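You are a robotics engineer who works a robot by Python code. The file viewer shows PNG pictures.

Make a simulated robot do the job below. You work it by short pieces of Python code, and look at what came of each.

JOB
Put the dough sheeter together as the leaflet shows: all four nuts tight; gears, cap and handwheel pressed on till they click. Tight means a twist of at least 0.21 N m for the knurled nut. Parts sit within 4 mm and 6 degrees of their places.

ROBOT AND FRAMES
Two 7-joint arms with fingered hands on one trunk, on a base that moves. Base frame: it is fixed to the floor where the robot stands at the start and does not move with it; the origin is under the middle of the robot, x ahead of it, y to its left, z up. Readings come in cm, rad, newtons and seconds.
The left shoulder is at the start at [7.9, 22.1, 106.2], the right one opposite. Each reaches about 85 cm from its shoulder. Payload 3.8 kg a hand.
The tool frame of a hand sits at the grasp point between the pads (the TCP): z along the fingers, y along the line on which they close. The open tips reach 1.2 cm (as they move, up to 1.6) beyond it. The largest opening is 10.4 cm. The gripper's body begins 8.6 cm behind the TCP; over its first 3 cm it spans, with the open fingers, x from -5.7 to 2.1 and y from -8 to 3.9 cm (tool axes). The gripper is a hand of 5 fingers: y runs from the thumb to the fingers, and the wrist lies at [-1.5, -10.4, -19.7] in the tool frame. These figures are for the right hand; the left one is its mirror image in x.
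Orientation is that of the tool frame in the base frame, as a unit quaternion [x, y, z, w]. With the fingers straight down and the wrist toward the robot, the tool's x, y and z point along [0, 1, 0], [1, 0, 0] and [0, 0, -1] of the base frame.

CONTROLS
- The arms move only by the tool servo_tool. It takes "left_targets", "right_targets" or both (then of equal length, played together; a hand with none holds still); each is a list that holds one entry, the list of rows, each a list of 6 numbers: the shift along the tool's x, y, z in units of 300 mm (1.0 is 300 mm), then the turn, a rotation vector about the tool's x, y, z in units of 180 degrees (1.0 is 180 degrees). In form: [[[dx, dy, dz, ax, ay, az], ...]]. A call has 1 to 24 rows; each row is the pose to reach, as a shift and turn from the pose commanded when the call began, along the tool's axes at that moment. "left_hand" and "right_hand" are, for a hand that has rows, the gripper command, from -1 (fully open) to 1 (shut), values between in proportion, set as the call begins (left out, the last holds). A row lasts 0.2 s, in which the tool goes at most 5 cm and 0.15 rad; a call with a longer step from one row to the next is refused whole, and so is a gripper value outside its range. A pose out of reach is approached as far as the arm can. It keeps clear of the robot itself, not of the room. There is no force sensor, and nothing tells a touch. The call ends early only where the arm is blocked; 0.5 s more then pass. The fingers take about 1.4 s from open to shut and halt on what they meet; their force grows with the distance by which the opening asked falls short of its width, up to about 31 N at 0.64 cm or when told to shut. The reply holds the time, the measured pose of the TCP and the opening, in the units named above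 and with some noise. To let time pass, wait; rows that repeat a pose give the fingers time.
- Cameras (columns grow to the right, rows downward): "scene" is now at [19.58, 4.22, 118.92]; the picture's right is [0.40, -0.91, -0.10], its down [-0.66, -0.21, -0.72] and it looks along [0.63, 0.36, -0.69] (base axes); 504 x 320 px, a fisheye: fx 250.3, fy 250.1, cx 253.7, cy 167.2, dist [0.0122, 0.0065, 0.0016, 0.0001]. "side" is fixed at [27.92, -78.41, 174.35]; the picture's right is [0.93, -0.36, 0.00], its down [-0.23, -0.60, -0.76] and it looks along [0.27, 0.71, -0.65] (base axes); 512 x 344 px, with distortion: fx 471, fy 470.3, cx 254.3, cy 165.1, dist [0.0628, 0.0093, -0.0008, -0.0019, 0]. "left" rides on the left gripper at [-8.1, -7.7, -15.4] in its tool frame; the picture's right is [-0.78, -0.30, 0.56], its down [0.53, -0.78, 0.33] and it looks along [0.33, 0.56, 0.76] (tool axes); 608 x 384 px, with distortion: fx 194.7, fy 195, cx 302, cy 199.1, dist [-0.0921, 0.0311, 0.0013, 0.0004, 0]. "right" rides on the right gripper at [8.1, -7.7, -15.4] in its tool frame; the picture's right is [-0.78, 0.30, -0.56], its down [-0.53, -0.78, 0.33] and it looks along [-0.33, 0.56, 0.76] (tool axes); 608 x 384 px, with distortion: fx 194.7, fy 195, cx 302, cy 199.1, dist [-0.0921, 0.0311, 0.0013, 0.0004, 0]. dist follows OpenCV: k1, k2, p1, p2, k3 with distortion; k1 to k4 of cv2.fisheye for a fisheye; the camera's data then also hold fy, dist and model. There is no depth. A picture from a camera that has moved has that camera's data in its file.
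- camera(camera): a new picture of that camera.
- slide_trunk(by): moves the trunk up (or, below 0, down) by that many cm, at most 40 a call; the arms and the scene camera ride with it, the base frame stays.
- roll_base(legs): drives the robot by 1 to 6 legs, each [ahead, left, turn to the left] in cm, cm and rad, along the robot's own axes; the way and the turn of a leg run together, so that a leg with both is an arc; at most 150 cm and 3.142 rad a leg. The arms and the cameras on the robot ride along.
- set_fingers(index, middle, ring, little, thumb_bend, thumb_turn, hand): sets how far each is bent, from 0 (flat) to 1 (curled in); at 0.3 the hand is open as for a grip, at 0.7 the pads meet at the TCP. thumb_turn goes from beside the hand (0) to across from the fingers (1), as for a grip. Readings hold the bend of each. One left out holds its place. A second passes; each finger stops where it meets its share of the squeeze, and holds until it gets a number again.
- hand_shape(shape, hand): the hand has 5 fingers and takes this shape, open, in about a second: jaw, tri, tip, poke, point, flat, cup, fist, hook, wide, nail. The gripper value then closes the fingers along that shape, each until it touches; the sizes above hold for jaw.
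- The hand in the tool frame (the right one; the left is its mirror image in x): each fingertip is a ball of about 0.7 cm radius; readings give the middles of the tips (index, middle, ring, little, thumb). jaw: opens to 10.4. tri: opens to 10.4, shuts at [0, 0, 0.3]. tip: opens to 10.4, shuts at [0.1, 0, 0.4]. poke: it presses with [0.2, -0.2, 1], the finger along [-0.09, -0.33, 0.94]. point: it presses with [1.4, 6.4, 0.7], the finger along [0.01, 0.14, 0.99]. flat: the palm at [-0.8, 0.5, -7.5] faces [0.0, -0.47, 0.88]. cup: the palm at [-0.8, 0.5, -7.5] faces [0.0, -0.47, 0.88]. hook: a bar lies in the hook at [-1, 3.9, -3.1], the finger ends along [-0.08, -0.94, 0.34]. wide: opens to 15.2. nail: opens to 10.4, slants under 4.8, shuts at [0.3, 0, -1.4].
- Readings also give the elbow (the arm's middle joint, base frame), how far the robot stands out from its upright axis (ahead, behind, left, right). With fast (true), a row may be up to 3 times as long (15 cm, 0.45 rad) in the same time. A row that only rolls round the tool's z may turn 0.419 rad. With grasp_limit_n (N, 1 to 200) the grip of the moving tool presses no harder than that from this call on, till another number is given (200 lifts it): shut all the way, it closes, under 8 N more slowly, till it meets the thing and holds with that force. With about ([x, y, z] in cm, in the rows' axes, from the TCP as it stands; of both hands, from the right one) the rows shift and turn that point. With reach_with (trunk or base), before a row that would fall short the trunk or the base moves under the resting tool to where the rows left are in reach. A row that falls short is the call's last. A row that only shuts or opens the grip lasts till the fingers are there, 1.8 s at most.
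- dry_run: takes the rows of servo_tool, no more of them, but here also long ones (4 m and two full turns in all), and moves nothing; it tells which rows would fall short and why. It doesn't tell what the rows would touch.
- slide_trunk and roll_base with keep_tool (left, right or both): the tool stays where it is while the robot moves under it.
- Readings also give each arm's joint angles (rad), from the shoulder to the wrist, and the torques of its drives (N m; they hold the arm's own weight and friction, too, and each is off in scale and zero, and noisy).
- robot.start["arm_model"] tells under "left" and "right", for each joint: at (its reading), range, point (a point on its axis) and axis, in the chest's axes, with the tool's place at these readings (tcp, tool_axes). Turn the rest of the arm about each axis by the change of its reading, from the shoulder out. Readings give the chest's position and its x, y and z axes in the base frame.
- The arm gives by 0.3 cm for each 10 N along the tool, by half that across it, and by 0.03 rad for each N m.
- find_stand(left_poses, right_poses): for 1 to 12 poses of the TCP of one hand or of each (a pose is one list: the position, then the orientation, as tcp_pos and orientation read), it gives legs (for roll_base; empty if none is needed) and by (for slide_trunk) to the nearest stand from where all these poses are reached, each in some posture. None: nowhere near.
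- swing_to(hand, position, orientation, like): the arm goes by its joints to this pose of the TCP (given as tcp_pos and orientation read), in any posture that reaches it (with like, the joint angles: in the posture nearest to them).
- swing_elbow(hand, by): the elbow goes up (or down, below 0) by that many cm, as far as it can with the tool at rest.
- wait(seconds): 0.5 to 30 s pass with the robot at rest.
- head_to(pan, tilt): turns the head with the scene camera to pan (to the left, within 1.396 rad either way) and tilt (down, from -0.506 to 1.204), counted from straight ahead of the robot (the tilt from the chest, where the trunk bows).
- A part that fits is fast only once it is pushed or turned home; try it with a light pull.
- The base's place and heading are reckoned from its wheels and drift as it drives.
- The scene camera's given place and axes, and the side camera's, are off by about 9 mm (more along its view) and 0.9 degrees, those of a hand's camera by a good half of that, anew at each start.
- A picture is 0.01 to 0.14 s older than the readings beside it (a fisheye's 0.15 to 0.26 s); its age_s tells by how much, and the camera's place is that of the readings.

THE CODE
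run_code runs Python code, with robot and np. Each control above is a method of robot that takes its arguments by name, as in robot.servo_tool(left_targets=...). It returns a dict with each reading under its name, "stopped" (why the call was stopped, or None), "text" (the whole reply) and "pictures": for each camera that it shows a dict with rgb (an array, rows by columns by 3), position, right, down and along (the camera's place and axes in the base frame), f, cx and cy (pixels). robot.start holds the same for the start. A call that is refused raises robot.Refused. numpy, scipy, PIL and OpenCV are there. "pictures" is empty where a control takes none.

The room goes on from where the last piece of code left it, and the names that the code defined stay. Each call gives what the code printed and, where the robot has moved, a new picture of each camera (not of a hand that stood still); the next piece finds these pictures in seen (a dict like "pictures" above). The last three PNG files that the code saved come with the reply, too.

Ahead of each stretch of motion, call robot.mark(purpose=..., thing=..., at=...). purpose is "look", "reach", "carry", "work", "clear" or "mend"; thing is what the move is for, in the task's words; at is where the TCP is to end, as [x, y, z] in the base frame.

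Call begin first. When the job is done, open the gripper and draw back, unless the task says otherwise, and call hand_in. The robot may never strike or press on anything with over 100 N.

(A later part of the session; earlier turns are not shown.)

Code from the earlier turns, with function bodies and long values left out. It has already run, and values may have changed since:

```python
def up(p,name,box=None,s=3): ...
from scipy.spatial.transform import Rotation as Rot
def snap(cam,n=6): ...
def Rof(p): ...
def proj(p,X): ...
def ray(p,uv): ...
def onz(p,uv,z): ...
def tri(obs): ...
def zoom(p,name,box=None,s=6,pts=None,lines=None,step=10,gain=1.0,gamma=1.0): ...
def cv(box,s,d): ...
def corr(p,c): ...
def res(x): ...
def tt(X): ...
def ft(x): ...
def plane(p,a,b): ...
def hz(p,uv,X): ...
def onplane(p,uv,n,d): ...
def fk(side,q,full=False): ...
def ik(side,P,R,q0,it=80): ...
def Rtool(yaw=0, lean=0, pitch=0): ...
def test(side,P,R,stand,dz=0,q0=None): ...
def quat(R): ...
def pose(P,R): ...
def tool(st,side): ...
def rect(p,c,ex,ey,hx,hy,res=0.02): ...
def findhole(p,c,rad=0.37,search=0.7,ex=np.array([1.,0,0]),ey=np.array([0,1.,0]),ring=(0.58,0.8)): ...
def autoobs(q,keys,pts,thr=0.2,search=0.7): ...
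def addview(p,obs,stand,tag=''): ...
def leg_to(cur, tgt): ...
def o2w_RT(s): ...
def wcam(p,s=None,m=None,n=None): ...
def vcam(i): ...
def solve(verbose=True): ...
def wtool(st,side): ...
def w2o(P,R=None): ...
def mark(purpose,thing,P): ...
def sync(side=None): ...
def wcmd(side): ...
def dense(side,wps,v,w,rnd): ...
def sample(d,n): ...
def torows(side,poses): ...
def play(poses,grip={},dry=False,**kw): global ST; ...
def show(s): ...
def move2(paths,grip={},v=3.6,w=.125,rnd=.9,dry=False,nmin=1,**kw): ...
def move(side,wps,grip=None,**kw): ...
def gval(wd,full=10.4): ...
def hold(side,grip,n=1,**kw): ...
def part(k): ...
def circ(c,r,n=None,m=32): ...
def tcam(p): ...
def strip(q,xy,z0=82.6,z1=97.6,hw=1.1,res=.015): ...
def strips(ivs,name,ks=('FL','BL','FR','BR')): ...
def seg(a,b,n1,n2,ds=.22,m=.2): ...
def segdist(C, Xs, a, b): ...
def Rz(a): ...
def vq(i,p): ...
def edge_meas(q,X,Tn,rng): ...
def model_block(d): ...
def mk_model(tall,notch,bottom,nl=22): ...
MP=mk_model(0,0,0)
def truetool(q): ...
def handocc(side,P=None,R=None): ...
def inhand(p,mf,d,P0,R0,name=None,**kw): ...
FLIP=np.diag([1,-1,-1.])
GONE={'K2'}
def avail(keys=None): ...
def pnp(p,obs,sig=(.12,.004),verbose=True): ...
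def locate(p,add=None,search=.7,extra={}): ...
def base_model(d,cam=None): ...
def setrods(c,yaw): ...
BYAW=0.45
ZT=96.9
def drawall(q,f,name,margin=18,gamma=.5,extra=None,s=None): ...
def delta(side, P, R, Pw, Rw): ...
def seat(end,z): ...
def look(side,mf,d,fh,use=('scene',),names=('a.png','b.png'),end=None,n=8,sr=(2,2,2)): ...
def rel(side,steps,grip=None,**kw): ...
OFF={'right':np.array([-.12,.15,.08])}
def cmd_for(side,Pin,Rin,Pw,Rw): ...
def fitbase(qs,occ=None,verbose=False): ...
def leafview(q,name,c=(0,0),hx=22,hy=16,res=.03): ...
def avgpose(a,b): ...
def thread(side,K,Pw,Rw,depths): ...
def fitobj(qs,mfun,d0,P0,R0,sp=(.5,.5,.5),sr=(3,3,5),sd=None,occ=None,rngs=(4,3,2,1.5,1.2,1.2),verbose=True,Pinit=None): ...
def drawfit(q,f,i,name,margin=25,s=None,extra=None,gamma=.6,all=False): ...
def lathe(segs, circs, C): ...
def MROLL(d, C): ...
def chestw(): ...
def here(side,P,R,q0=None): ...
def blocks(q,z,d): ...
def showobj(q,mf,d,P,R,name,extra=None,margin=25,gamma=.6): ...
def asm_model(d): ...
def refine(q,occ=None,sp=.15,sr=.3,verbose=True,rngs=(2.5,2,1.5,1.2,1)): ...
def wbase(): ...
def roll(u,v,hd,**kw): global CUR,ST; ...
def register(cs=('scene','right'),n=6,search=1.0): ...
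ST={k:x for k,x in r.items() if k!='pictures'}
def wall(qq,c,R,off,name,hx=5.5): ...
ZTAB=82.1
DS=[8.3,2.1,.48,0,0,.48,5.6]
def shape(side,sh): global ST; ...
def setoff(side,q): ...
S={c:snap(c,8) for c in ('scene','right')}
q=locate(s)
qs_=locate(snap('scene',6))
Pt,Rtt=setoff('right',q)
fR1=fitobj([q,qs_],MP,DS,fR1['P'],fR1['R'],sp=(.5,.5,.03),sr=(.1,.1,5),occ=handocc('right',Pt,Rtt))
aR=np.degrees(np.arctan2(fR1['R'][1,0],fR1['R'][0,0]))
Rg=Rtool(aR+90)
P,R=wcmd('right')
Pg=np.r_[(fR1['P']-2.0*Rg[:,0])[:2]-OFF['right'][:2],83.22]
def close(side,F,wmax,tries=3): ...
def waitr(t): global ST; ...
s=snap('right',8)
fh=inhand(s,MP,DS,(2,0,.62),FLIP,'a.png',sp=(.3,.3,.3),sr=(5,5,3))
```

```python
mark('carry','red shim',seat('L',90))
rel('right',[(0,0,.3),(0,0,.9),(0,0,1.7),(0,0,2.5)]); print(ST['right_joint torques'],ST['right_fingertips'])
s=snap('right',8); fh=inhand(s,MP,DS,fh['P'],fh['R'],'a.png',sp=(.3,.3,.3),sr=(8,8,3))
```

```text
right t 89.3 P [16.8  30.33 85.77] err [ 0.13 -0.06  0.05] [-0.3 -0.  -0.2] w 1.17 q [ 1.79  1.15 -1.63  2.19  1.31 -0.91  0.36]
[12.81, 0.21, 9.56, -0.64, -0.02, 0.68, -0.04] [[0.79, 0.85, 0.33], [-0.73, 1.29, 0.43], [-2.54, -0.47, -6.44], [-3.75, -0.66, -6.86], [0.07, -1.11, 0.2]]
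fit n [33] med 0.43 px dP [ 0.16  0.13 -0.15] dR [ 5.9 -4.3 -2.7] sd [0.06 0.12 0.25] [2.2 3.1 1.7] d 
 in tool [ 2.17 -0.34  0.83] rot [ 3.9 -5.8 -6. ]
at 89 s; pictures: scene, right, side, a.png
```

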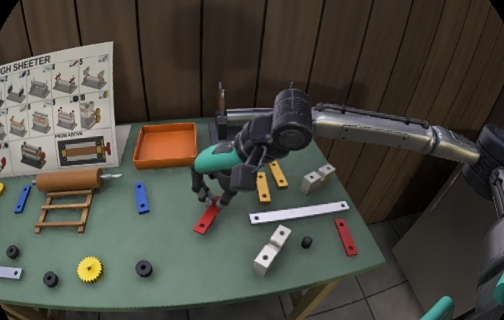

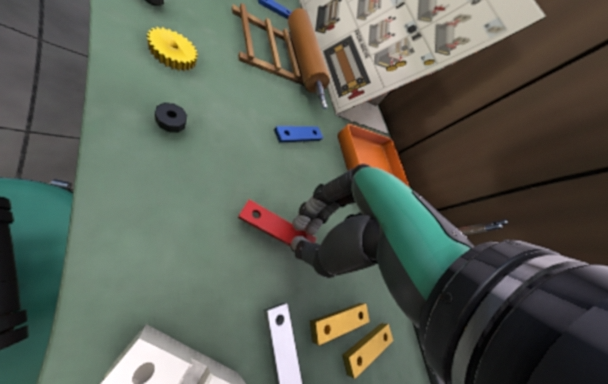

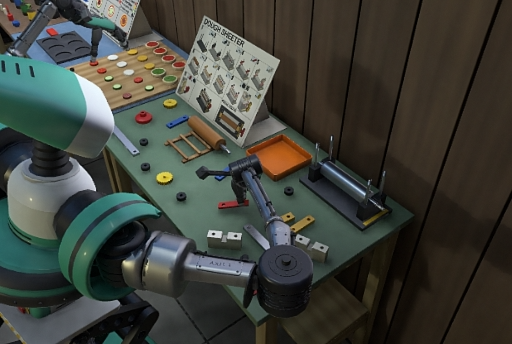

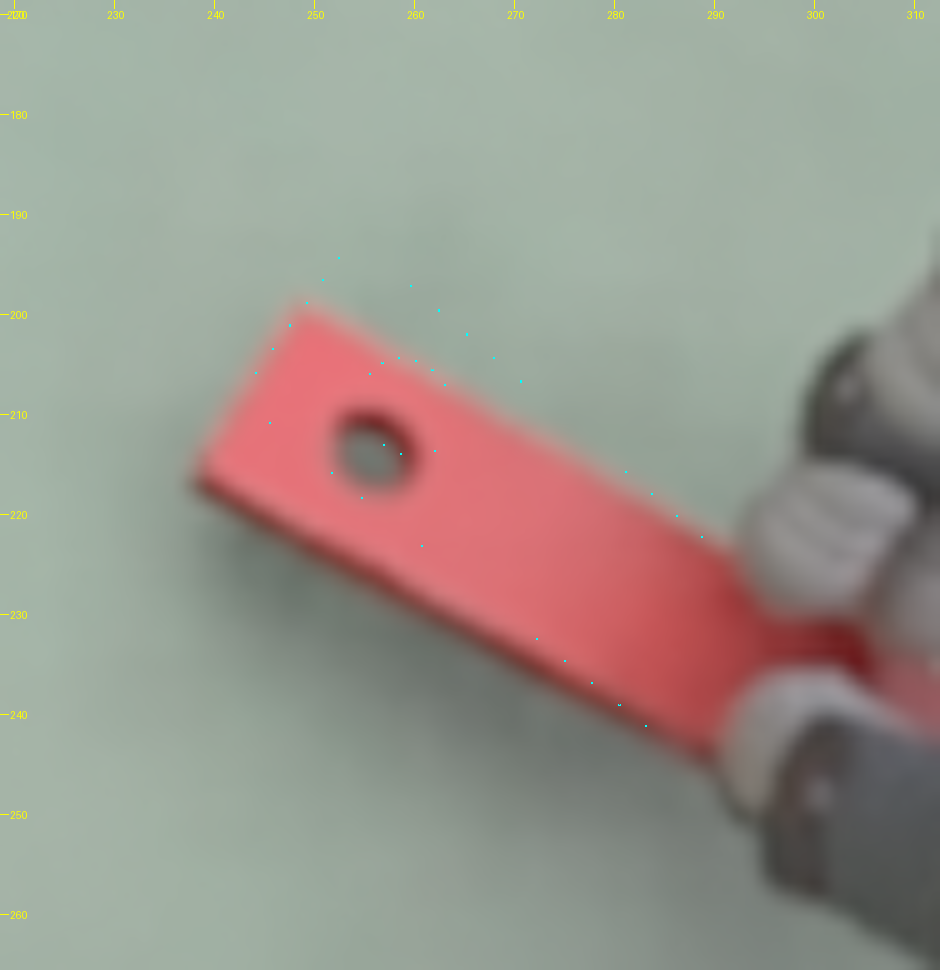

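```python
P,R=wcmd('right'); mark('mend','red shim',np.r_[P[:2],83.7])
rel('right',[(0,0,-.6),(0,0,-1.3),(0,0,-1.8),(0,0,-2.05)]); print(ST['right_joint torques'],ST['right_fingertips'])
hold('right',gval(3.4))
rel('right',[(0,0,.6),(0,0,1.4),(0,0,1.8)])
shape('right','nail'); print(ST['right_fingertips'],ST['right_gripper_width'])
hold('right',gval(3.2)); print(ST['right_fingertips'],ST['right_gripper_width'])
S={c:snap(c,8) for c in ('scene','right')}; q={c:locate(S[c]) for c in S}; Pt,Rtt=setoff('right',q['right'])
fR1=fitobj([q['right'],q['scene']],MP,DS,fR1['P'],fR1['R'],sp=(.5,.5,.03),sr=(.1,.1,8),occ=handocc('right',Pt,Rtt),rngs=(7,5,4,3,2,1.5,1.2)); aR=np.degrees(np.arctan2(fR1['R'][1,0],fR1['R'][0,0])); print(fR1['P'],aR)
drawfit(q['right'],fR1,0,'a.png',all=True,margin=45); zoom(S['scene'],'b.png',(160,140,280,255),9,gamma=.7)
```

```text
right t 90.6 P [16.88 30.3  83.71] err [ 0.22 -0.09  0.04] [-0.3 -0.  -0.2] w 1.09 q [ 1.75  1.15 -1.65  2.18  1.26 -0.87  0.37]
[12.38, 1.42, 8.74, -0.07, -0.05, 0.36, -0.06] [[0.78, 0.79, 0.13], [-0.73, 1.29, 0.43], [-2.49, -0.57, -6.52], [-3.69, -0.59, -7.07], [0.12, -0.97, 0.19]]
right t 91.7 P [16.78 30.31 83.61] err [ 0.12 -0.09 -0.06] [-0.4  0.  -0.2] w 3.35 q [ 1.75  1.15 -1.65  2.18  1.26 -0.87  0.37]
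right t 92.8 P [16.78 30.27 85.35] err [ 0.11 -0.13 -0.12] [-0.4  0.  -0.2] w 3.35 q [ 1.78  1.15 -1.62  2.19  1.31 -0.91  0.36]
[[0.03, 5.79, 0.2], [-0.93, -0.42, -4.34], [-2.5, -0.71, -5.47], [-3.63, -0.82, -6.17], [-0.02, -5.82, 0.21]] 9.22
right t 95.7 P [16.76 30.36 85.54] err [ 0.1  -0.03  0.07] [-0.3 -0.  -0.2] w 3.33 q [ 1.78  1.15 -1.62  2.19  1.31 -0.91  0.36]
[[0.23, 2.32, -1.38], [-0.84, -0.41, -4.68], [-2.49, -0.79, -5.45], [-3.59, -0.87, -6.24], [0.2, -2.46, -1.53]] 3.33
 pnp scene 18 med 0.06 max 0.4 [ 0.03 -0.02  0.04] [0.2 0.4 0.2]
 pnp right 7 med 0.13 max 0.6 [-0.12  0.08 -0.06] [ 1.  -0.8  0.1]
 off [0.19 0.06 0.03] [-0.22 -0.08 -0.17]
fit n [73, 83] med 0.13 px dP [ 0.03 -0.   -0.  ] dR [ 0.  0. -1.] sd [0.01 0.01 0.03] [0.1 0.1 0.2] d 
[15.181 31.546 82.557] -36.15300014863483
at 96 s; pictures: scene, right, side, a.png, b.png
```

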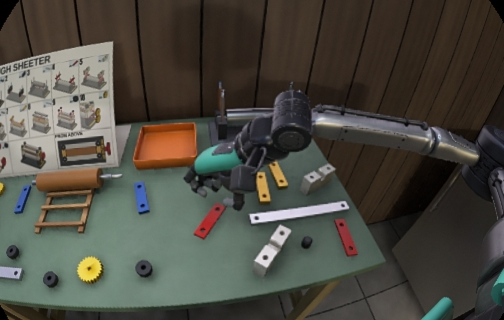

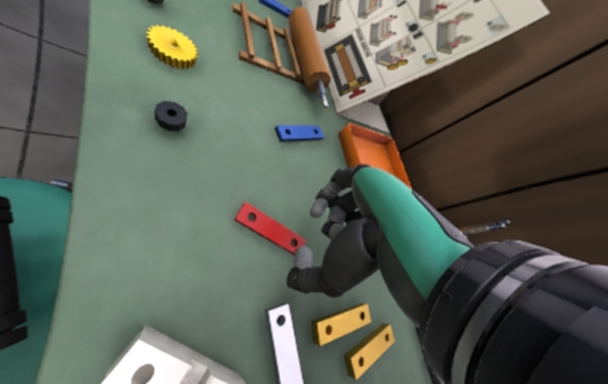

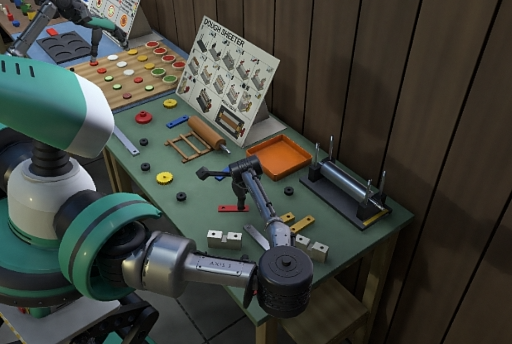

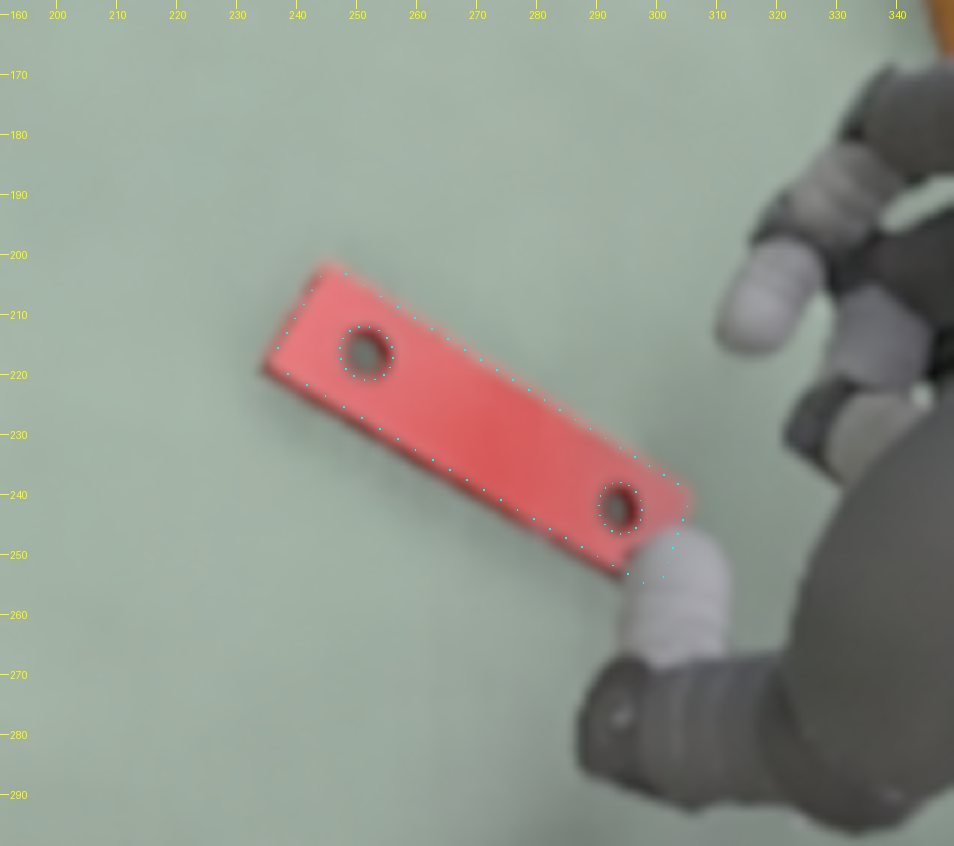

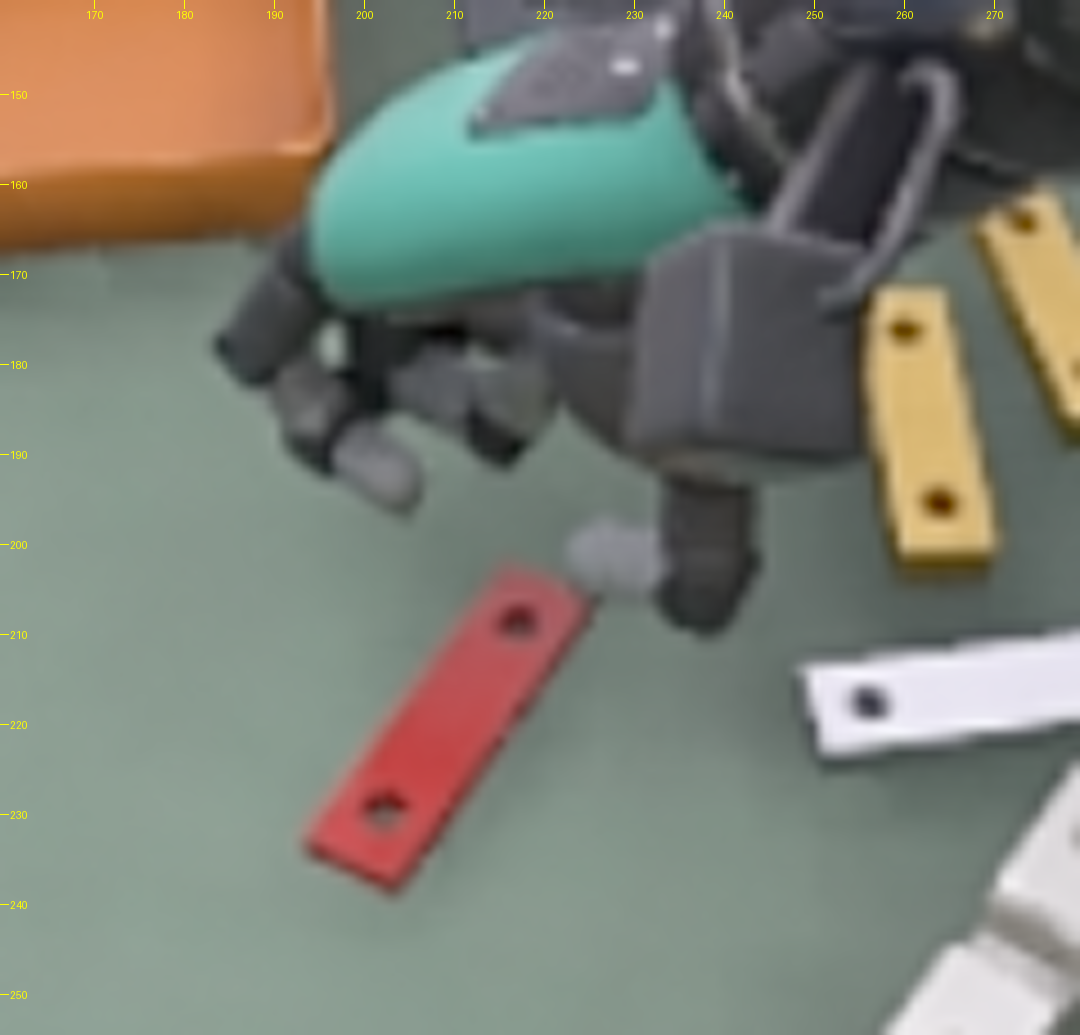

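```python
Rg=Rtool(aR+90); XN=3.2
Pg=np.r_[(fR1['P']-XN*Rg[:,0]+.07*Rg[:,1])[:2]-OFF['right'][:2],81.25]; P,R=wcmd('right'); print(P,Pg)
mark('mend','red shim',Pg)
play({'right':[(P*.5+.5*(Pg+[0,0,3.2]),Rg)]+[(Pg+[0,0,d],Rg) for d in (2.6,1.7,1.0,.5,.2,0)]}); print(ST['right_joint torques'],ST['right_fingertips'])
close('right',5,2.2,tries=4)
s=snap('right',8); fh=inhand(s,MP,DS,(XN,-.07,-1.15),FLIP,'a.png',sp=(.3,.3,.3),sr=(5,5,3))
```

```text
[16.662 30.394 85.47 ] [17.614 29.656 81.25 ]
right t 97.4 P [17.64 29.74 81.23] err [ 0.02  0.09 -0.02] [-0.2 -0.1  0.2] w 3.3 q [ 1.7   1.14 -1.68  2.14  1.22 -0.81  0.36]
[11.73, 0.95, 8.36, 0.68, 0.14, 0.31, -0.04] [[0.2, 2.33, -1.46], [-0.94, -0.28, -4.68], [-2.44, -0.71, -5.47], [-3.59, -0.87, -6.24], [0.2, -2.46, -1.53]]
right t 98.1 P [17.67 29.79 81.24] err [ 0.05  0.13 -0.01] [-0.2 -0.1  0.2] w 2.35 q [ 1.7   1.15 -1.68  2.14  1.22 -0.81  0.36]
  w 1.94
[11.99, 1.36, 8.25, 0.16, 0.06, 0.23, -0.08] [[0.32, 1.57, -1.42], [-0.8, -0.36, -4.89], [-2.51, -0.68, -5.7], [-3.61, -0.82, -6.39], [0.29, -1.78, -1.54]]
fit n [69] med 0.08 px dP [-0.06  0.03  0.06] dR [-2.9 -0.7  0. ] sd [0.02 0.05 0.1 ] [1.2 1.3 0.7] d 
 in tool [ 3.14 -0.1  -1.21] rot [-2.9 -0.7  0. ]
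at 99 s; pictures: scene, right, side, a.png
```

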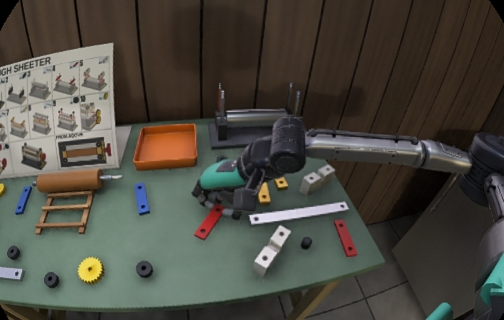

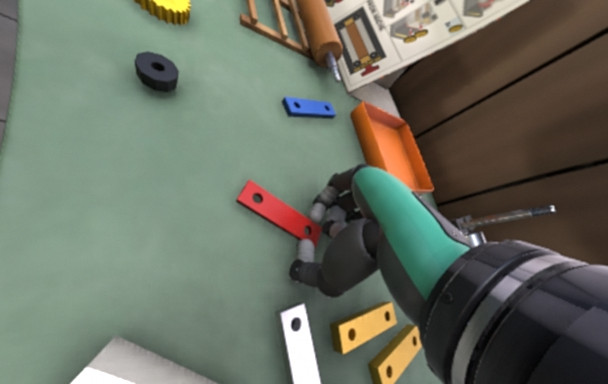

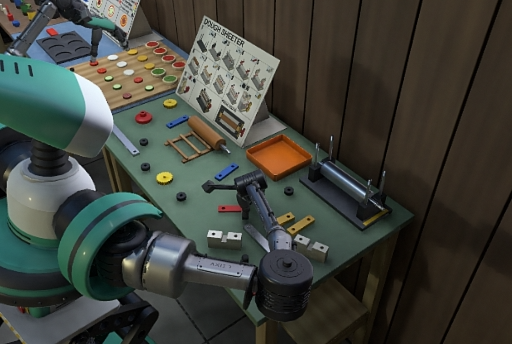

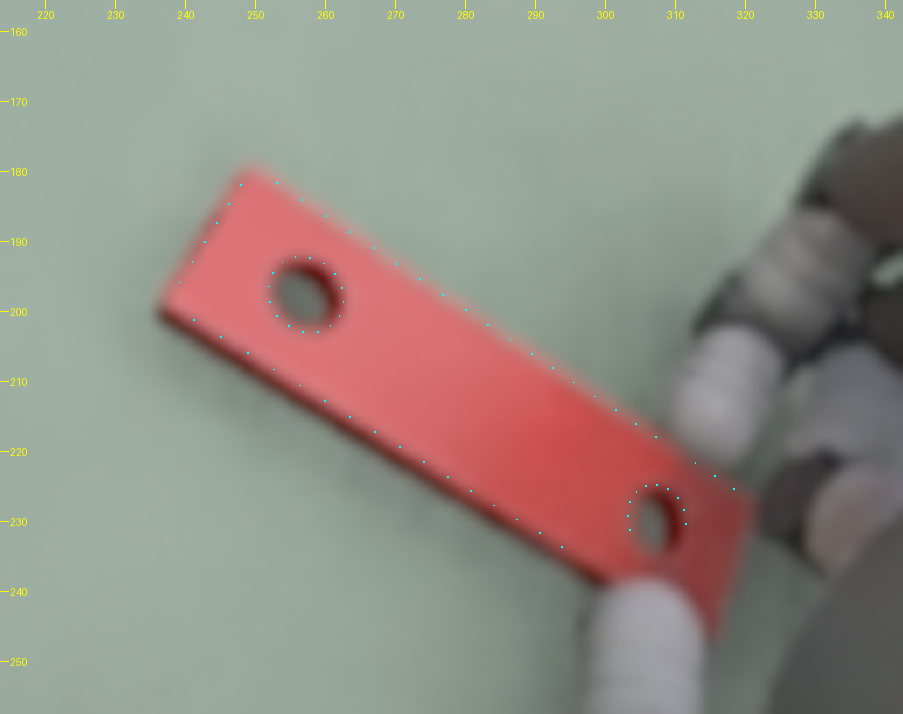

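```python
mark('carry','red shim',seat('L',90))
rel('right',[(0,0,.7),(0,0,1.5),(0,0,2.3)]); print(ST['right_joint torques'],ST['right_fingertips'])
s=snap('right',8); fh=inhand(s,MP,DS,fh['P'],fh['R'],'a.png',sp=(.3,.3,.3),sr=(8,8,3),rngs=(6,4,3,2,1.5,1.2))
zoom(snap('side',6),'b.png',(200,170,270,230),12,gamma=.7)
```

```text
right t 99.6 P [17.65 29.58 83.52] err [ 0.04 -0.07 -0.03] [-0.3 -0.   0.2] w 1.73 q [ 1.74  1.16 -1.65  2.16  1.28 -0.86  0.34]
[13.51, 0.4, 9.55, -0.41, 0.04, 0.58, -0.05] [[0.32, 1.57, -1.42], [-0.85, -0.34, -5.71], [-2.5, -0.6, -6.37], [-3.61, -0.68, -6.91], [0.39, -1.66, -1.52]]
fit n [48] med 0.33 px dP [0.1  0.1  0.07] dR [ 1.  -1.5 -1.3] sd [0.03 0.07 0.14] [2.  1.9 1. ] d 
 in tool [ 3.24 -0.2  -1.27] rot [-1.9 -2.3 -1.3]
at 100 s; pictures: scene, right, side, a.png, b.png
```

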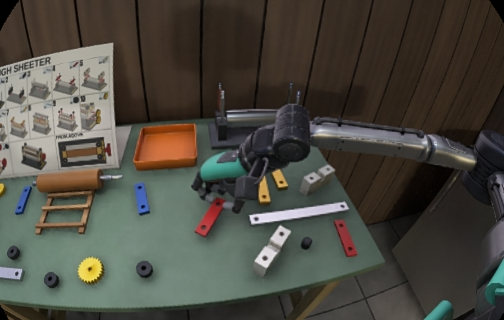

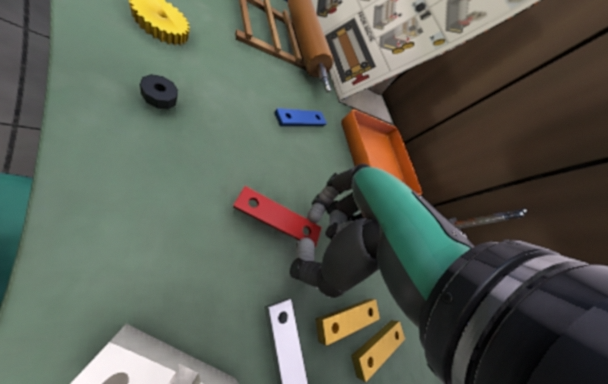

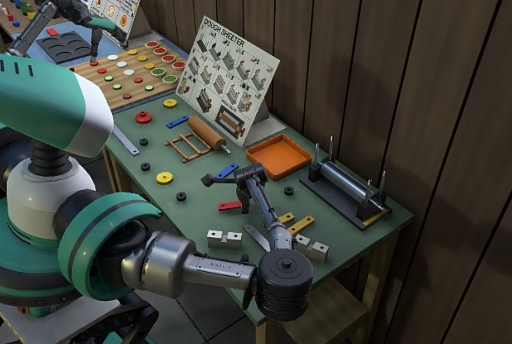

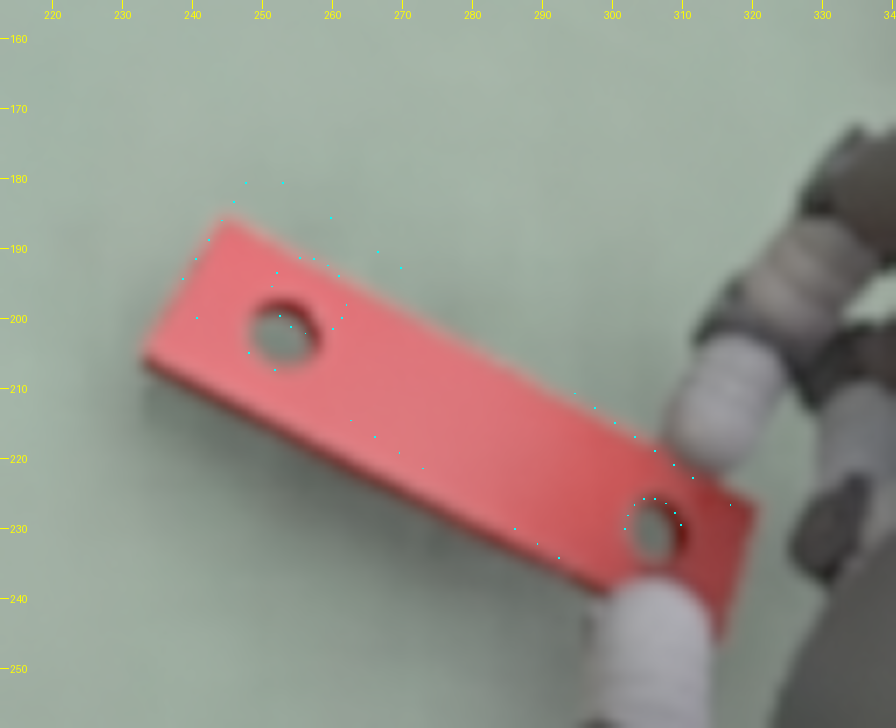

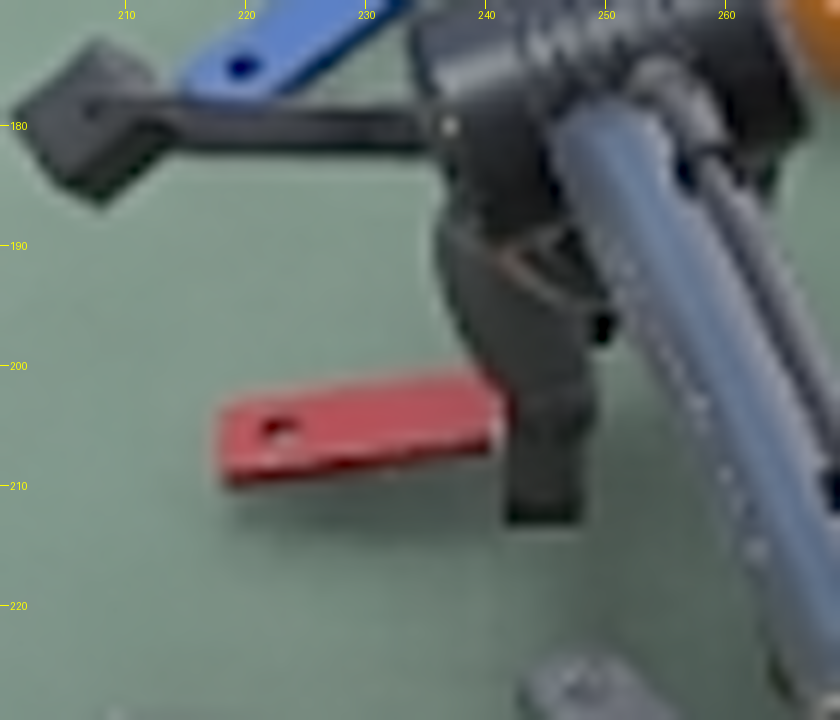

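```python
def holes_init(s,d,guess):
    pass
S={c:snap(c,8) for c in ('right','scene','side')}; q={c:locate(S[c]) for c in S}; Pt,Rtt=truetool(q['right'])
def multi(p,mf,d,pivot,r0,pitches=(0,5,10,15),yaws=(-5,0,5),**kw):
    best=None; qq=tcam(p)
    for a in pitches:
        for y in yaws:
            R=FLIP@Rot.from_euler('yz',[a,y],degrees=True).as_matrix(); f=fitobj([qq],mf,d,np.array(pivot)+R@np.array(r0),R,occ=handocc(p['cam']),verbose=False,sp=(.3,.2,.2),sr=(4,6,5),rngs=(4,2.5,1.5,1.2),**kw)
            sc=(np.linalg.norm(proj(qq,f['X'][f['k'][0]])-f['tg'][0],axis=1)<.4).sum()
            if best is None or sc>best[0]: best=(sc,f)
    f=best[1]; print(' best',best[0],'in tool',f['P'].round(2),'rot',np.degrees(Rot.from_matrix(FLIP.T@f['R']).as_rotvec()).round(1)); return f
fh=multi(S['right'],MP,DS,(.35,-.08,-1.2),(2.85,0,0))
f=fitobj([q[c] for c in S],MP,DS,Pt+Rtt@fh['P'],Rtt@fh['R'],occ=handocc('right',Pt,Rtt),sr=(5,5,3),rngs=(3,2,1.5,1.2,1))
print('joint in tool',Rtt.T@(f['P']-Pt),np.degrees(Rot.from_matrix(FLIP.T@Rtt.T@f['R']).as_rotvec()),'end z',(f['P']+f['R']@[4.15,0,-.48])[2])
drawfit(q['right'],f,0,'a.png',all=True); drawfit(q['scene'],f,1,'b.png',all=True)
```

```text
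pnp right 7 med 0.12 max 0.7 [ 0.06  0.01 -0.08] [ 1.4 -0.6 -1.9]
 pnp scene 16 med 0.04 max 0.1 [ 0.02 -0.03  0.03] [ 0.4 -0.2  0.5]
 pnp side 16 med 0.08 max 0.2 [-0.  0.  0.] [0. 0. 0.]
 best 66 in tool [ 3.17 -0.23 -0.85] rot [-1.9  5.3  2.2]
fit n [67, 73, 48] med 0.13 px dP [-0.01 -0.07 -0.14] dR [-1.5  1.8 -0.9] sd [0.01 0.02 0.04] [0.9 0.6 0.3] d 
joint in tool [ 3.143 -0.155 -0.71 ] [-3.469  7.101  1.381] end z 83.14429058038324
at 100 s; pictures: a.png, b.png
```

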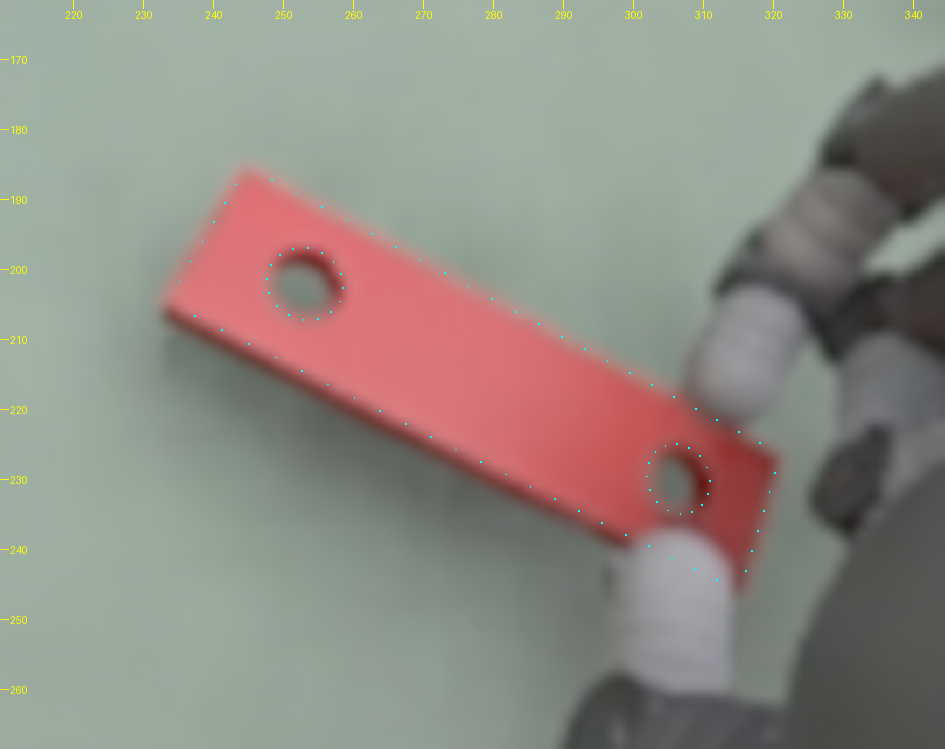

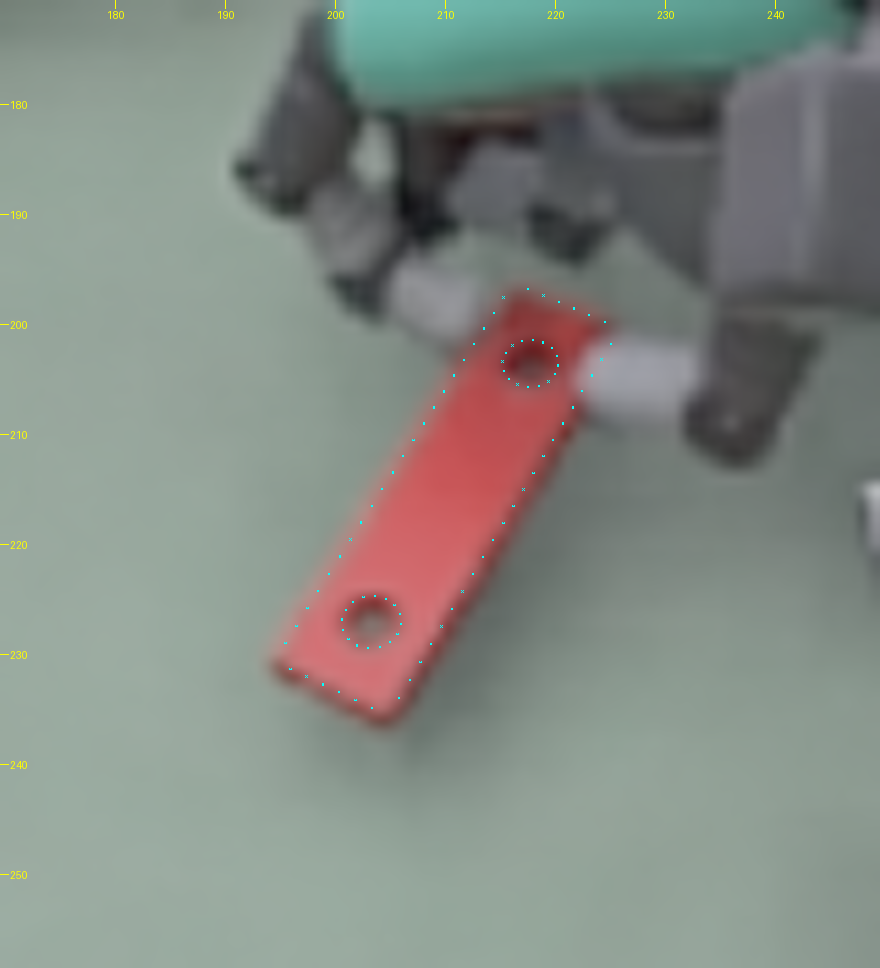

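```python
fh['P']=Rtt.T@(f['P']-Pt); fh['R']=Rtt.T@f['R']; fhA=dict(fh)
P,R=wcmd('right')
move('right',[(P+[0,0,2],R),(P+[5,-1,6],Rtool(75))],v=2.2)
s=snap('right',8); fh=inhand(s,MP,DS,fh['P'],fh['R'],'a.png',sp=(.3,.3,.3),sr=(4,8,3),rngs=(4,3,2,1.5,1.2)); print(ST['right_fingertips'])
```

```text
right t 101.6 P [22.79 28.69 89.48] err [ 0.18  0.03 -0.07] [-0.3 -0.  -0. ] w 1.76 q [ 1.82  1.06 -1.55  1.83  1.83 -1.01 -0.41]
fit n [48] med 0.29 px dP [-0.06 -0.2  -0.9 ] dR [ 3.3 15.8 -5.7] sd [0.06 0.07 0.15] [1.9 2.5 1.3] d 
 in tool [2.98 0.1  0.16] rot [-0.7 22.7 -5. ]
[[0.32, 1.57, -1.42], [-0.85, -0.34, -5.71], [-2.5, -0.5, -6.35], [-3.69, -0.67, -6.88], [0.39, -1.66, -1.52]]
at 102 s; pictures: scene, right, side, a.png
```

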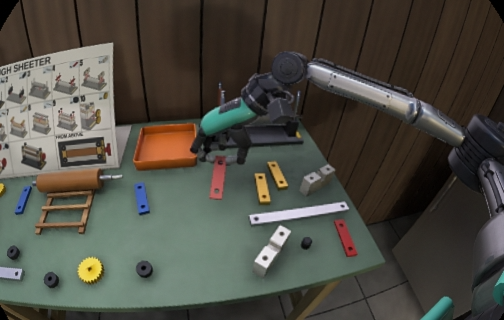

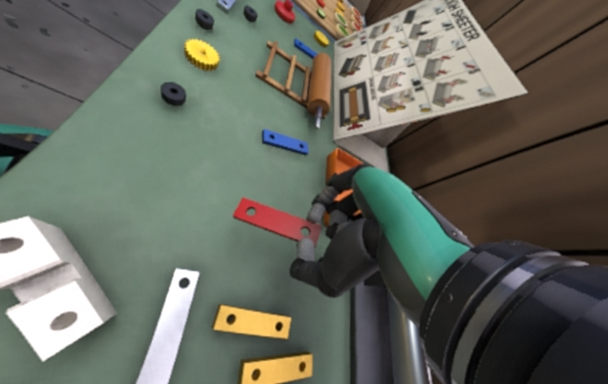

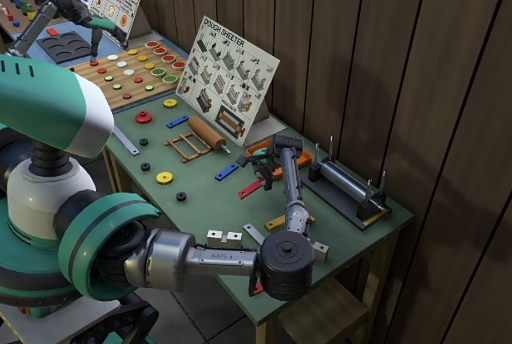

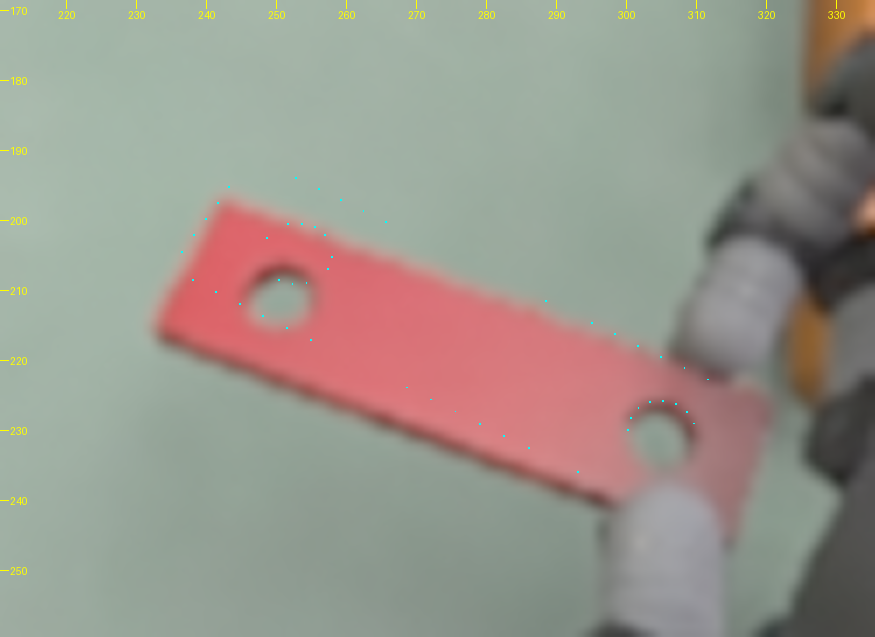

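```python
P,R=wcmd('right'); ex=R[:,0]
mark('mend','red shim',np.r_[P[:2],81.4])
P1=np.r_[P[:2],85.2]; P2=np.r_[(P-.9*ex)[:2],83.0]; P3=np.r_[(P-1.3*ex)[:2],81.4]
move('right',[(P1,R),(P2,R,.5),(P3,R,.4)],v=2.2,rnd=.6)
hold('right',gval(3.3))
S={c:snap(c,8) for c in ('right','scene')}; q={c:locate(S[c]) for c in S}; Pt,Rtt=setoff('right',q['right'])
fh=multi(S['right'],MP,DS,(.35,-.08,-1.15),(2.85,0,0),pitches=(0,),yaws=(-10,-5,0,5,10))
c=Pt+Rtt@fh['P']; d=Rtt@fh['R'][:,0]
fR1=fitobj([q['right'],q['scene']],MP,DS,np.r_[c[:2],82.56],Rz(np.degrees(np.arctan2(-d[1],-d[0]))),sp=(.5,.5,.03),sr=(.1,.1,8),occ=handocc('right',Pt,Rtt)); aR=np.degrees(np.arctan2(fR1['R'][1,0],fR1['R'][0,0])); print(fR1['P'],aR)
drawfit(q['right'],fR1,0,'a.png',all=True,margin=45)
```

```text
right t 103.4 P [23.89 28.36 81.61] err [0.02 0.04 0.21] [-0.2 -0.2 -0.1] w 1.74 q [ 1.66  1.03 -1.58  1.76  1.77 -0.87 -0.5 ]
right t 104.9 P [24.02 28.22 81.41] err [ 0.15 -0.1   0.01] [-0.1 -0.1 -0. ] w 3.68 q [ 1.66  1.03 -1.58  1.76  1.77 -0.87 -0.5 ]
 pnp right 5 med 0.09 max 0.3 [-0.04  0.03 -0.  ] [ 1.3  0.2 -0.4]
 pnp scene 17 med 0.06 max 0.2 [ 0.04 -0.01  0.04] [0.1 0.3 0.3]
 off [ 0.1   0.14 -0.05] [-0.04 -0.18 -0.05]
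 best 83 in tool [ 3.14 -0.15 -1.13] rot [-3.1 -0.4  1.6]
fit n [83, 88] med 0.15 px dP [-0.02 -0.04 -0.01] dR [ 0.   0.  -0.1] sd [0.01 0.01 0.02] [0.1 0.1 0.2] d 
[20.862 29.094 82.547] -13.460068541555456
at 105 s; pictures: scene, right, side, a.png
```

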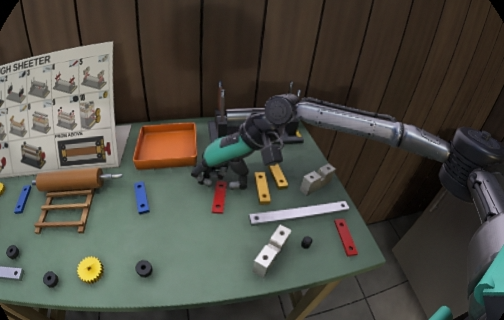

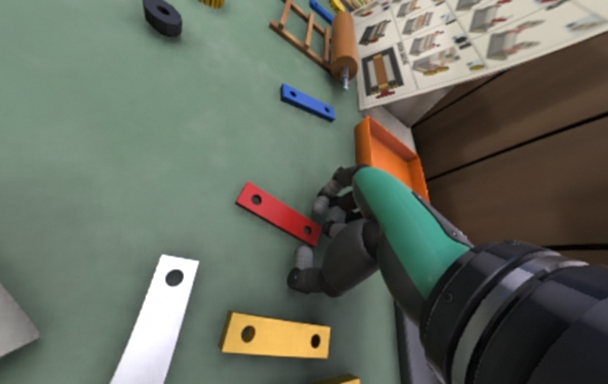

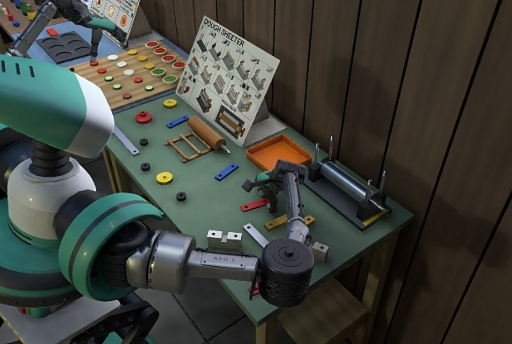

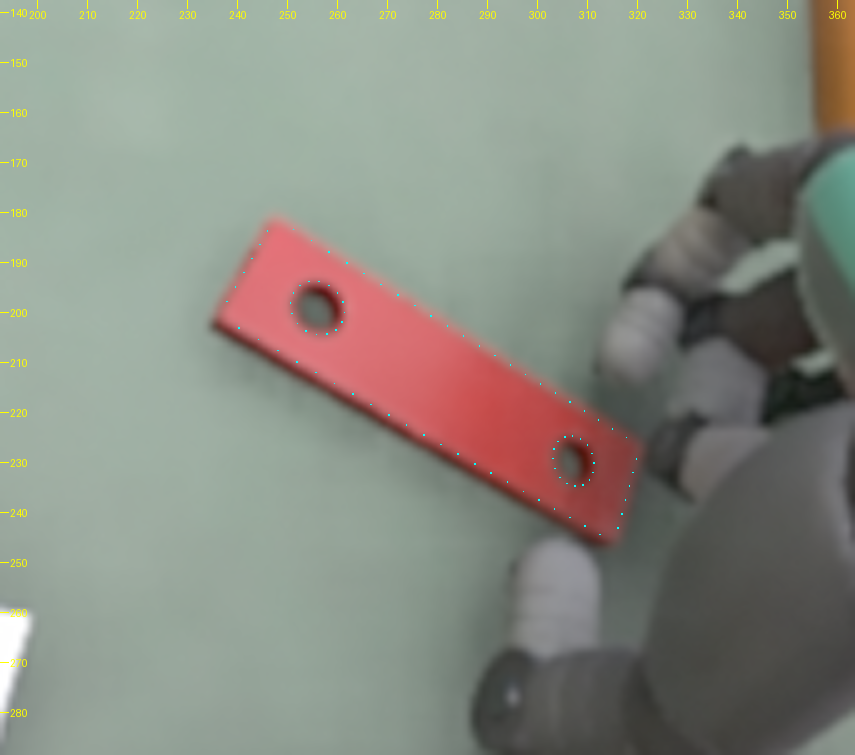

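```python
Rg=Rtool(aR+90); XN=0.35
Pg=np.r_[(fR1['P']-XN*Rg[:,0]+.08*Rg[:,1])[:2]-OFF['right'][:2],81.25]; P,R=wcmd('right')
mark('mend','red shim',Pg)
play({'right':[(P+(Pg-P)*s_+[0,0,d],Rg) for s_,d in ((.1,.4),(.45,.6),(.85,.5),(1,.2),(1,0))]})
def close(side,F,wmax,tries=4):
    hold(side,1.0,grasp_limit_n=F); w0=9
    for i in range(tries):
        w=ST[side+'_gripper_width']
        if w<wmax: break
        waitr(.5); print('  w',ST[side+'_gripper_width'])
    print(ST[side+'_fingertips'])
close('right',5,2.0)
mark('carry','red shim',seat('L',96))
P,R=wcmd('right')
move('right',[(P+[0,0,2.4],R,.35),(P+[4,-1,11],Rtool(85)),((29,26.6,98.5),Rtool(90))],v=2.5)
s=snap('right',8); fh=multi(s,MP,DS,(.35,-.1,-1.15),(0,0,0),pitches=(-5,0,5),yaws=(-3,3)); print(ST['right_fingertips'])
drawfit(tcam(s),fh,0,'a.png',all=True)
```

```text
right t 106.2 P [21.41 28.84 81.36] err [ 0.29 -0.11  0.11] [ 0.1 -0.3 -0.1] w 3.36 q [ 1.68  1.07 -1.61  1.86  1.74 -0.84 -0.45]
right t 107.1 P [21.26 29.01 81.43] err [0.14 0.05 0.18] [ 0.1 -0.1 -0.1] w 1.91 q [ 1.68  1.07 -1.61  1.86  1.74 -0.84 -0.45]
[[0.25, 1.47, -1.4], [-0.9, -0.43, -4.7], [-2.55, -0.75, -5.61], [-3.68, -0.72, -6.26], [0.22, -1.89, -1.51]]
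right t 109.9 P [29.1  26.55 98.4 ] err [ 0.1  -0.05 -0.1 ] [-0.1  0.5  0.2] w 1.63 q [ 1.9   0.83 -1.4   1.31  2.07 -1.4  -0.86]
 best 44 in tool [ 0.46 -0.17 -1.13] rot [-0.8  0.4  1.9]
[[0.3, 1.45, -1.31], [-0.9, -0.31, -5.7], [-2.48, -0.5, -6.45], [-3.7, -0.65, -6.86], [0.23, -1.7, -1.47]]
at 110 s; pictures: scene, right, side, a.png
```

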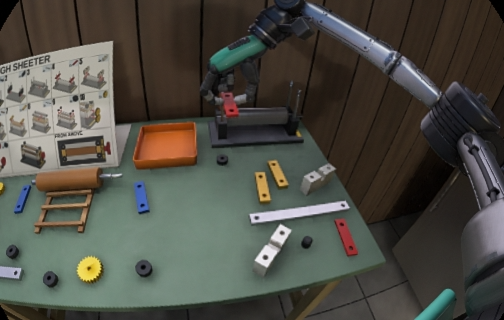

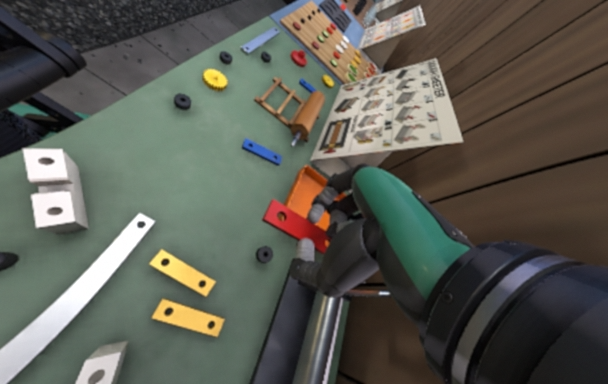

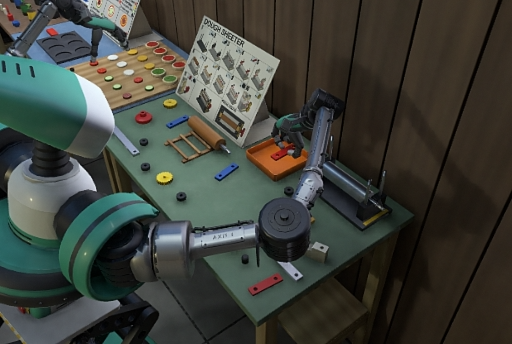

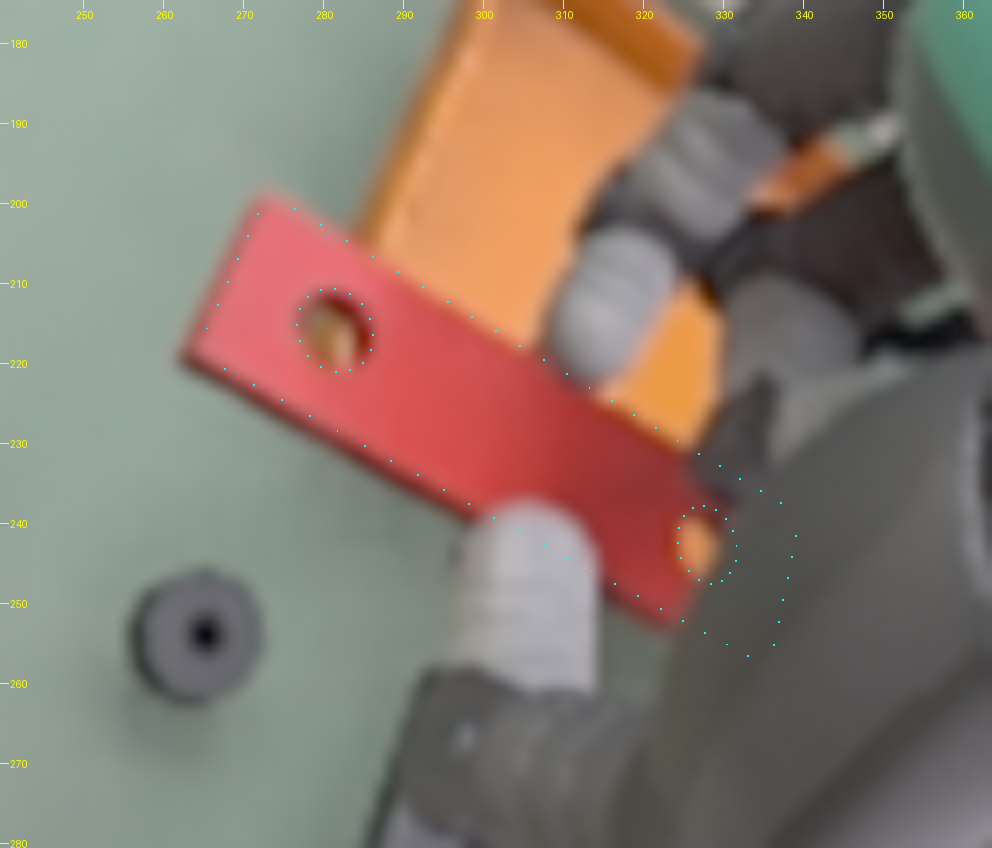

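```python
GONE.add('R1')
roll(-20.3,34.0,11.7)
S,q=register(); Pt,Rtt=setoff('right',q['right'])
def nailocc(side,P=None,R=None):
    f=np.array(ST[side+'_fingertips']); sx=1 if side=='right' else -1; A=lambda *v:np.array([v[0]*sx,v[1],v[2]])
    o=[(f[4],f[4]+A(0,-2.3,0),.85),(f[4]+A(0,-2.5,0),A(0,-3.5,-5),1.1),(A(0,-3,-4.8),A(0,-2.6,-9),1.95),(A(-1,2,-8),A(-1.5,-7,-16),3.6),(f[0],f[0]+A(0,2,-1),.8),(A(-.9,.5,-3.8),A(-.9,2,-4.5),.9),(A(-2.5,.5,-4.2),A(-2.5,2,-5),.9)]
    if P is not None: o=[(P+R@a,P+R@b,r) for a,b,r in o]
    return o
triocc=handocc
def handocc(side,P=None,R=None): return (nailocc if ST[side+'_shape']=='nail' else triocc)(side,P,R)
def drawall(q,f,name,margin=18,gamma=.5,extra=None,s=None):
    return drawfit(q,dict(X=f['X'],k=[[]]),0,name,margin=margin,gamma=gamma,extra=extra,s=s)
fh=inhand(S['right'],MP,DS,fh['P'],fh['R'],None,sp=(.2,.2,.15),sr=(2,4,3),rngs=(3,2,1.5,1.2))
f=fitobj([q['right'],q['scene']],MP,DS,Pt+Rtt@fh['P'],Rtt@fh['R'],occ=handocc('right',Pt,Rtt),sr=(3,4,3),rngs=(3,2,1.5,1.2,1))
print(f['P'],np.degrees(Rot.from_matrix(FLIP.T@Rtt.T@f['R']).as_rotvec()))
def level(R,keep=(0,0)): return Rz(180+BYAW)
T=delta('right',f['P'],f['R'],seat('L',ZT+.48+.45)+[.04,-.03,0],Rz(180+BYAW)); print(T[0]-wcmd('right')[0],np.degrees(Rot.from_matrix(T[1]@wcmd('right')[1].T).as_rotvec()))
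drawall(q['right'],f,'a.png'); drawall(q['scene'],f,'b.png')
```

```text
roll [12.14 -1.96  0.  ] None -> [-20.6  33.4] 11.5
stand shift [ 0.212  0.088 -0.001] {'scene': 12, 'right': 9}
 pnp scene 13 med 0.06 max 0.2 [ 0.07 -0.09 -0.08] [-0.4  1.8 -0.1]
 pnp right 9 med 0.06 max 0.7 [-0.05  0.05 -0.09] [-5.4  4.7 -0.4]
 off [-0.12  0.   -0.15] [-0.15  0.08  0.14]
fit n [44] med 0.13 px dP [-0.02 -0.02 -0.02] dR [-0.8 -0.2  0.3] sd [0.06 0.06 0.11] [1.2 2.2 1.1] d 
 in tool [ 0.44 -0.16 -1.11] rot [-1.6  0.2  2.2]
fit n [44, 61] med 0.17 px dP [-0.03  0.02  0.04] dR [-0.8  4.1 -1.9] sd [0.02 0.02 0.03] [1.1 0.5 0.4] d 
[41.169 27.128 99.506] [-2.426  4.245  0.284]
[ 1.658 -0.764 -1.718] [-2.197  4.129 -0.207]
at 112 s; pictures: scene, right, left, side, a.png, b.png
```

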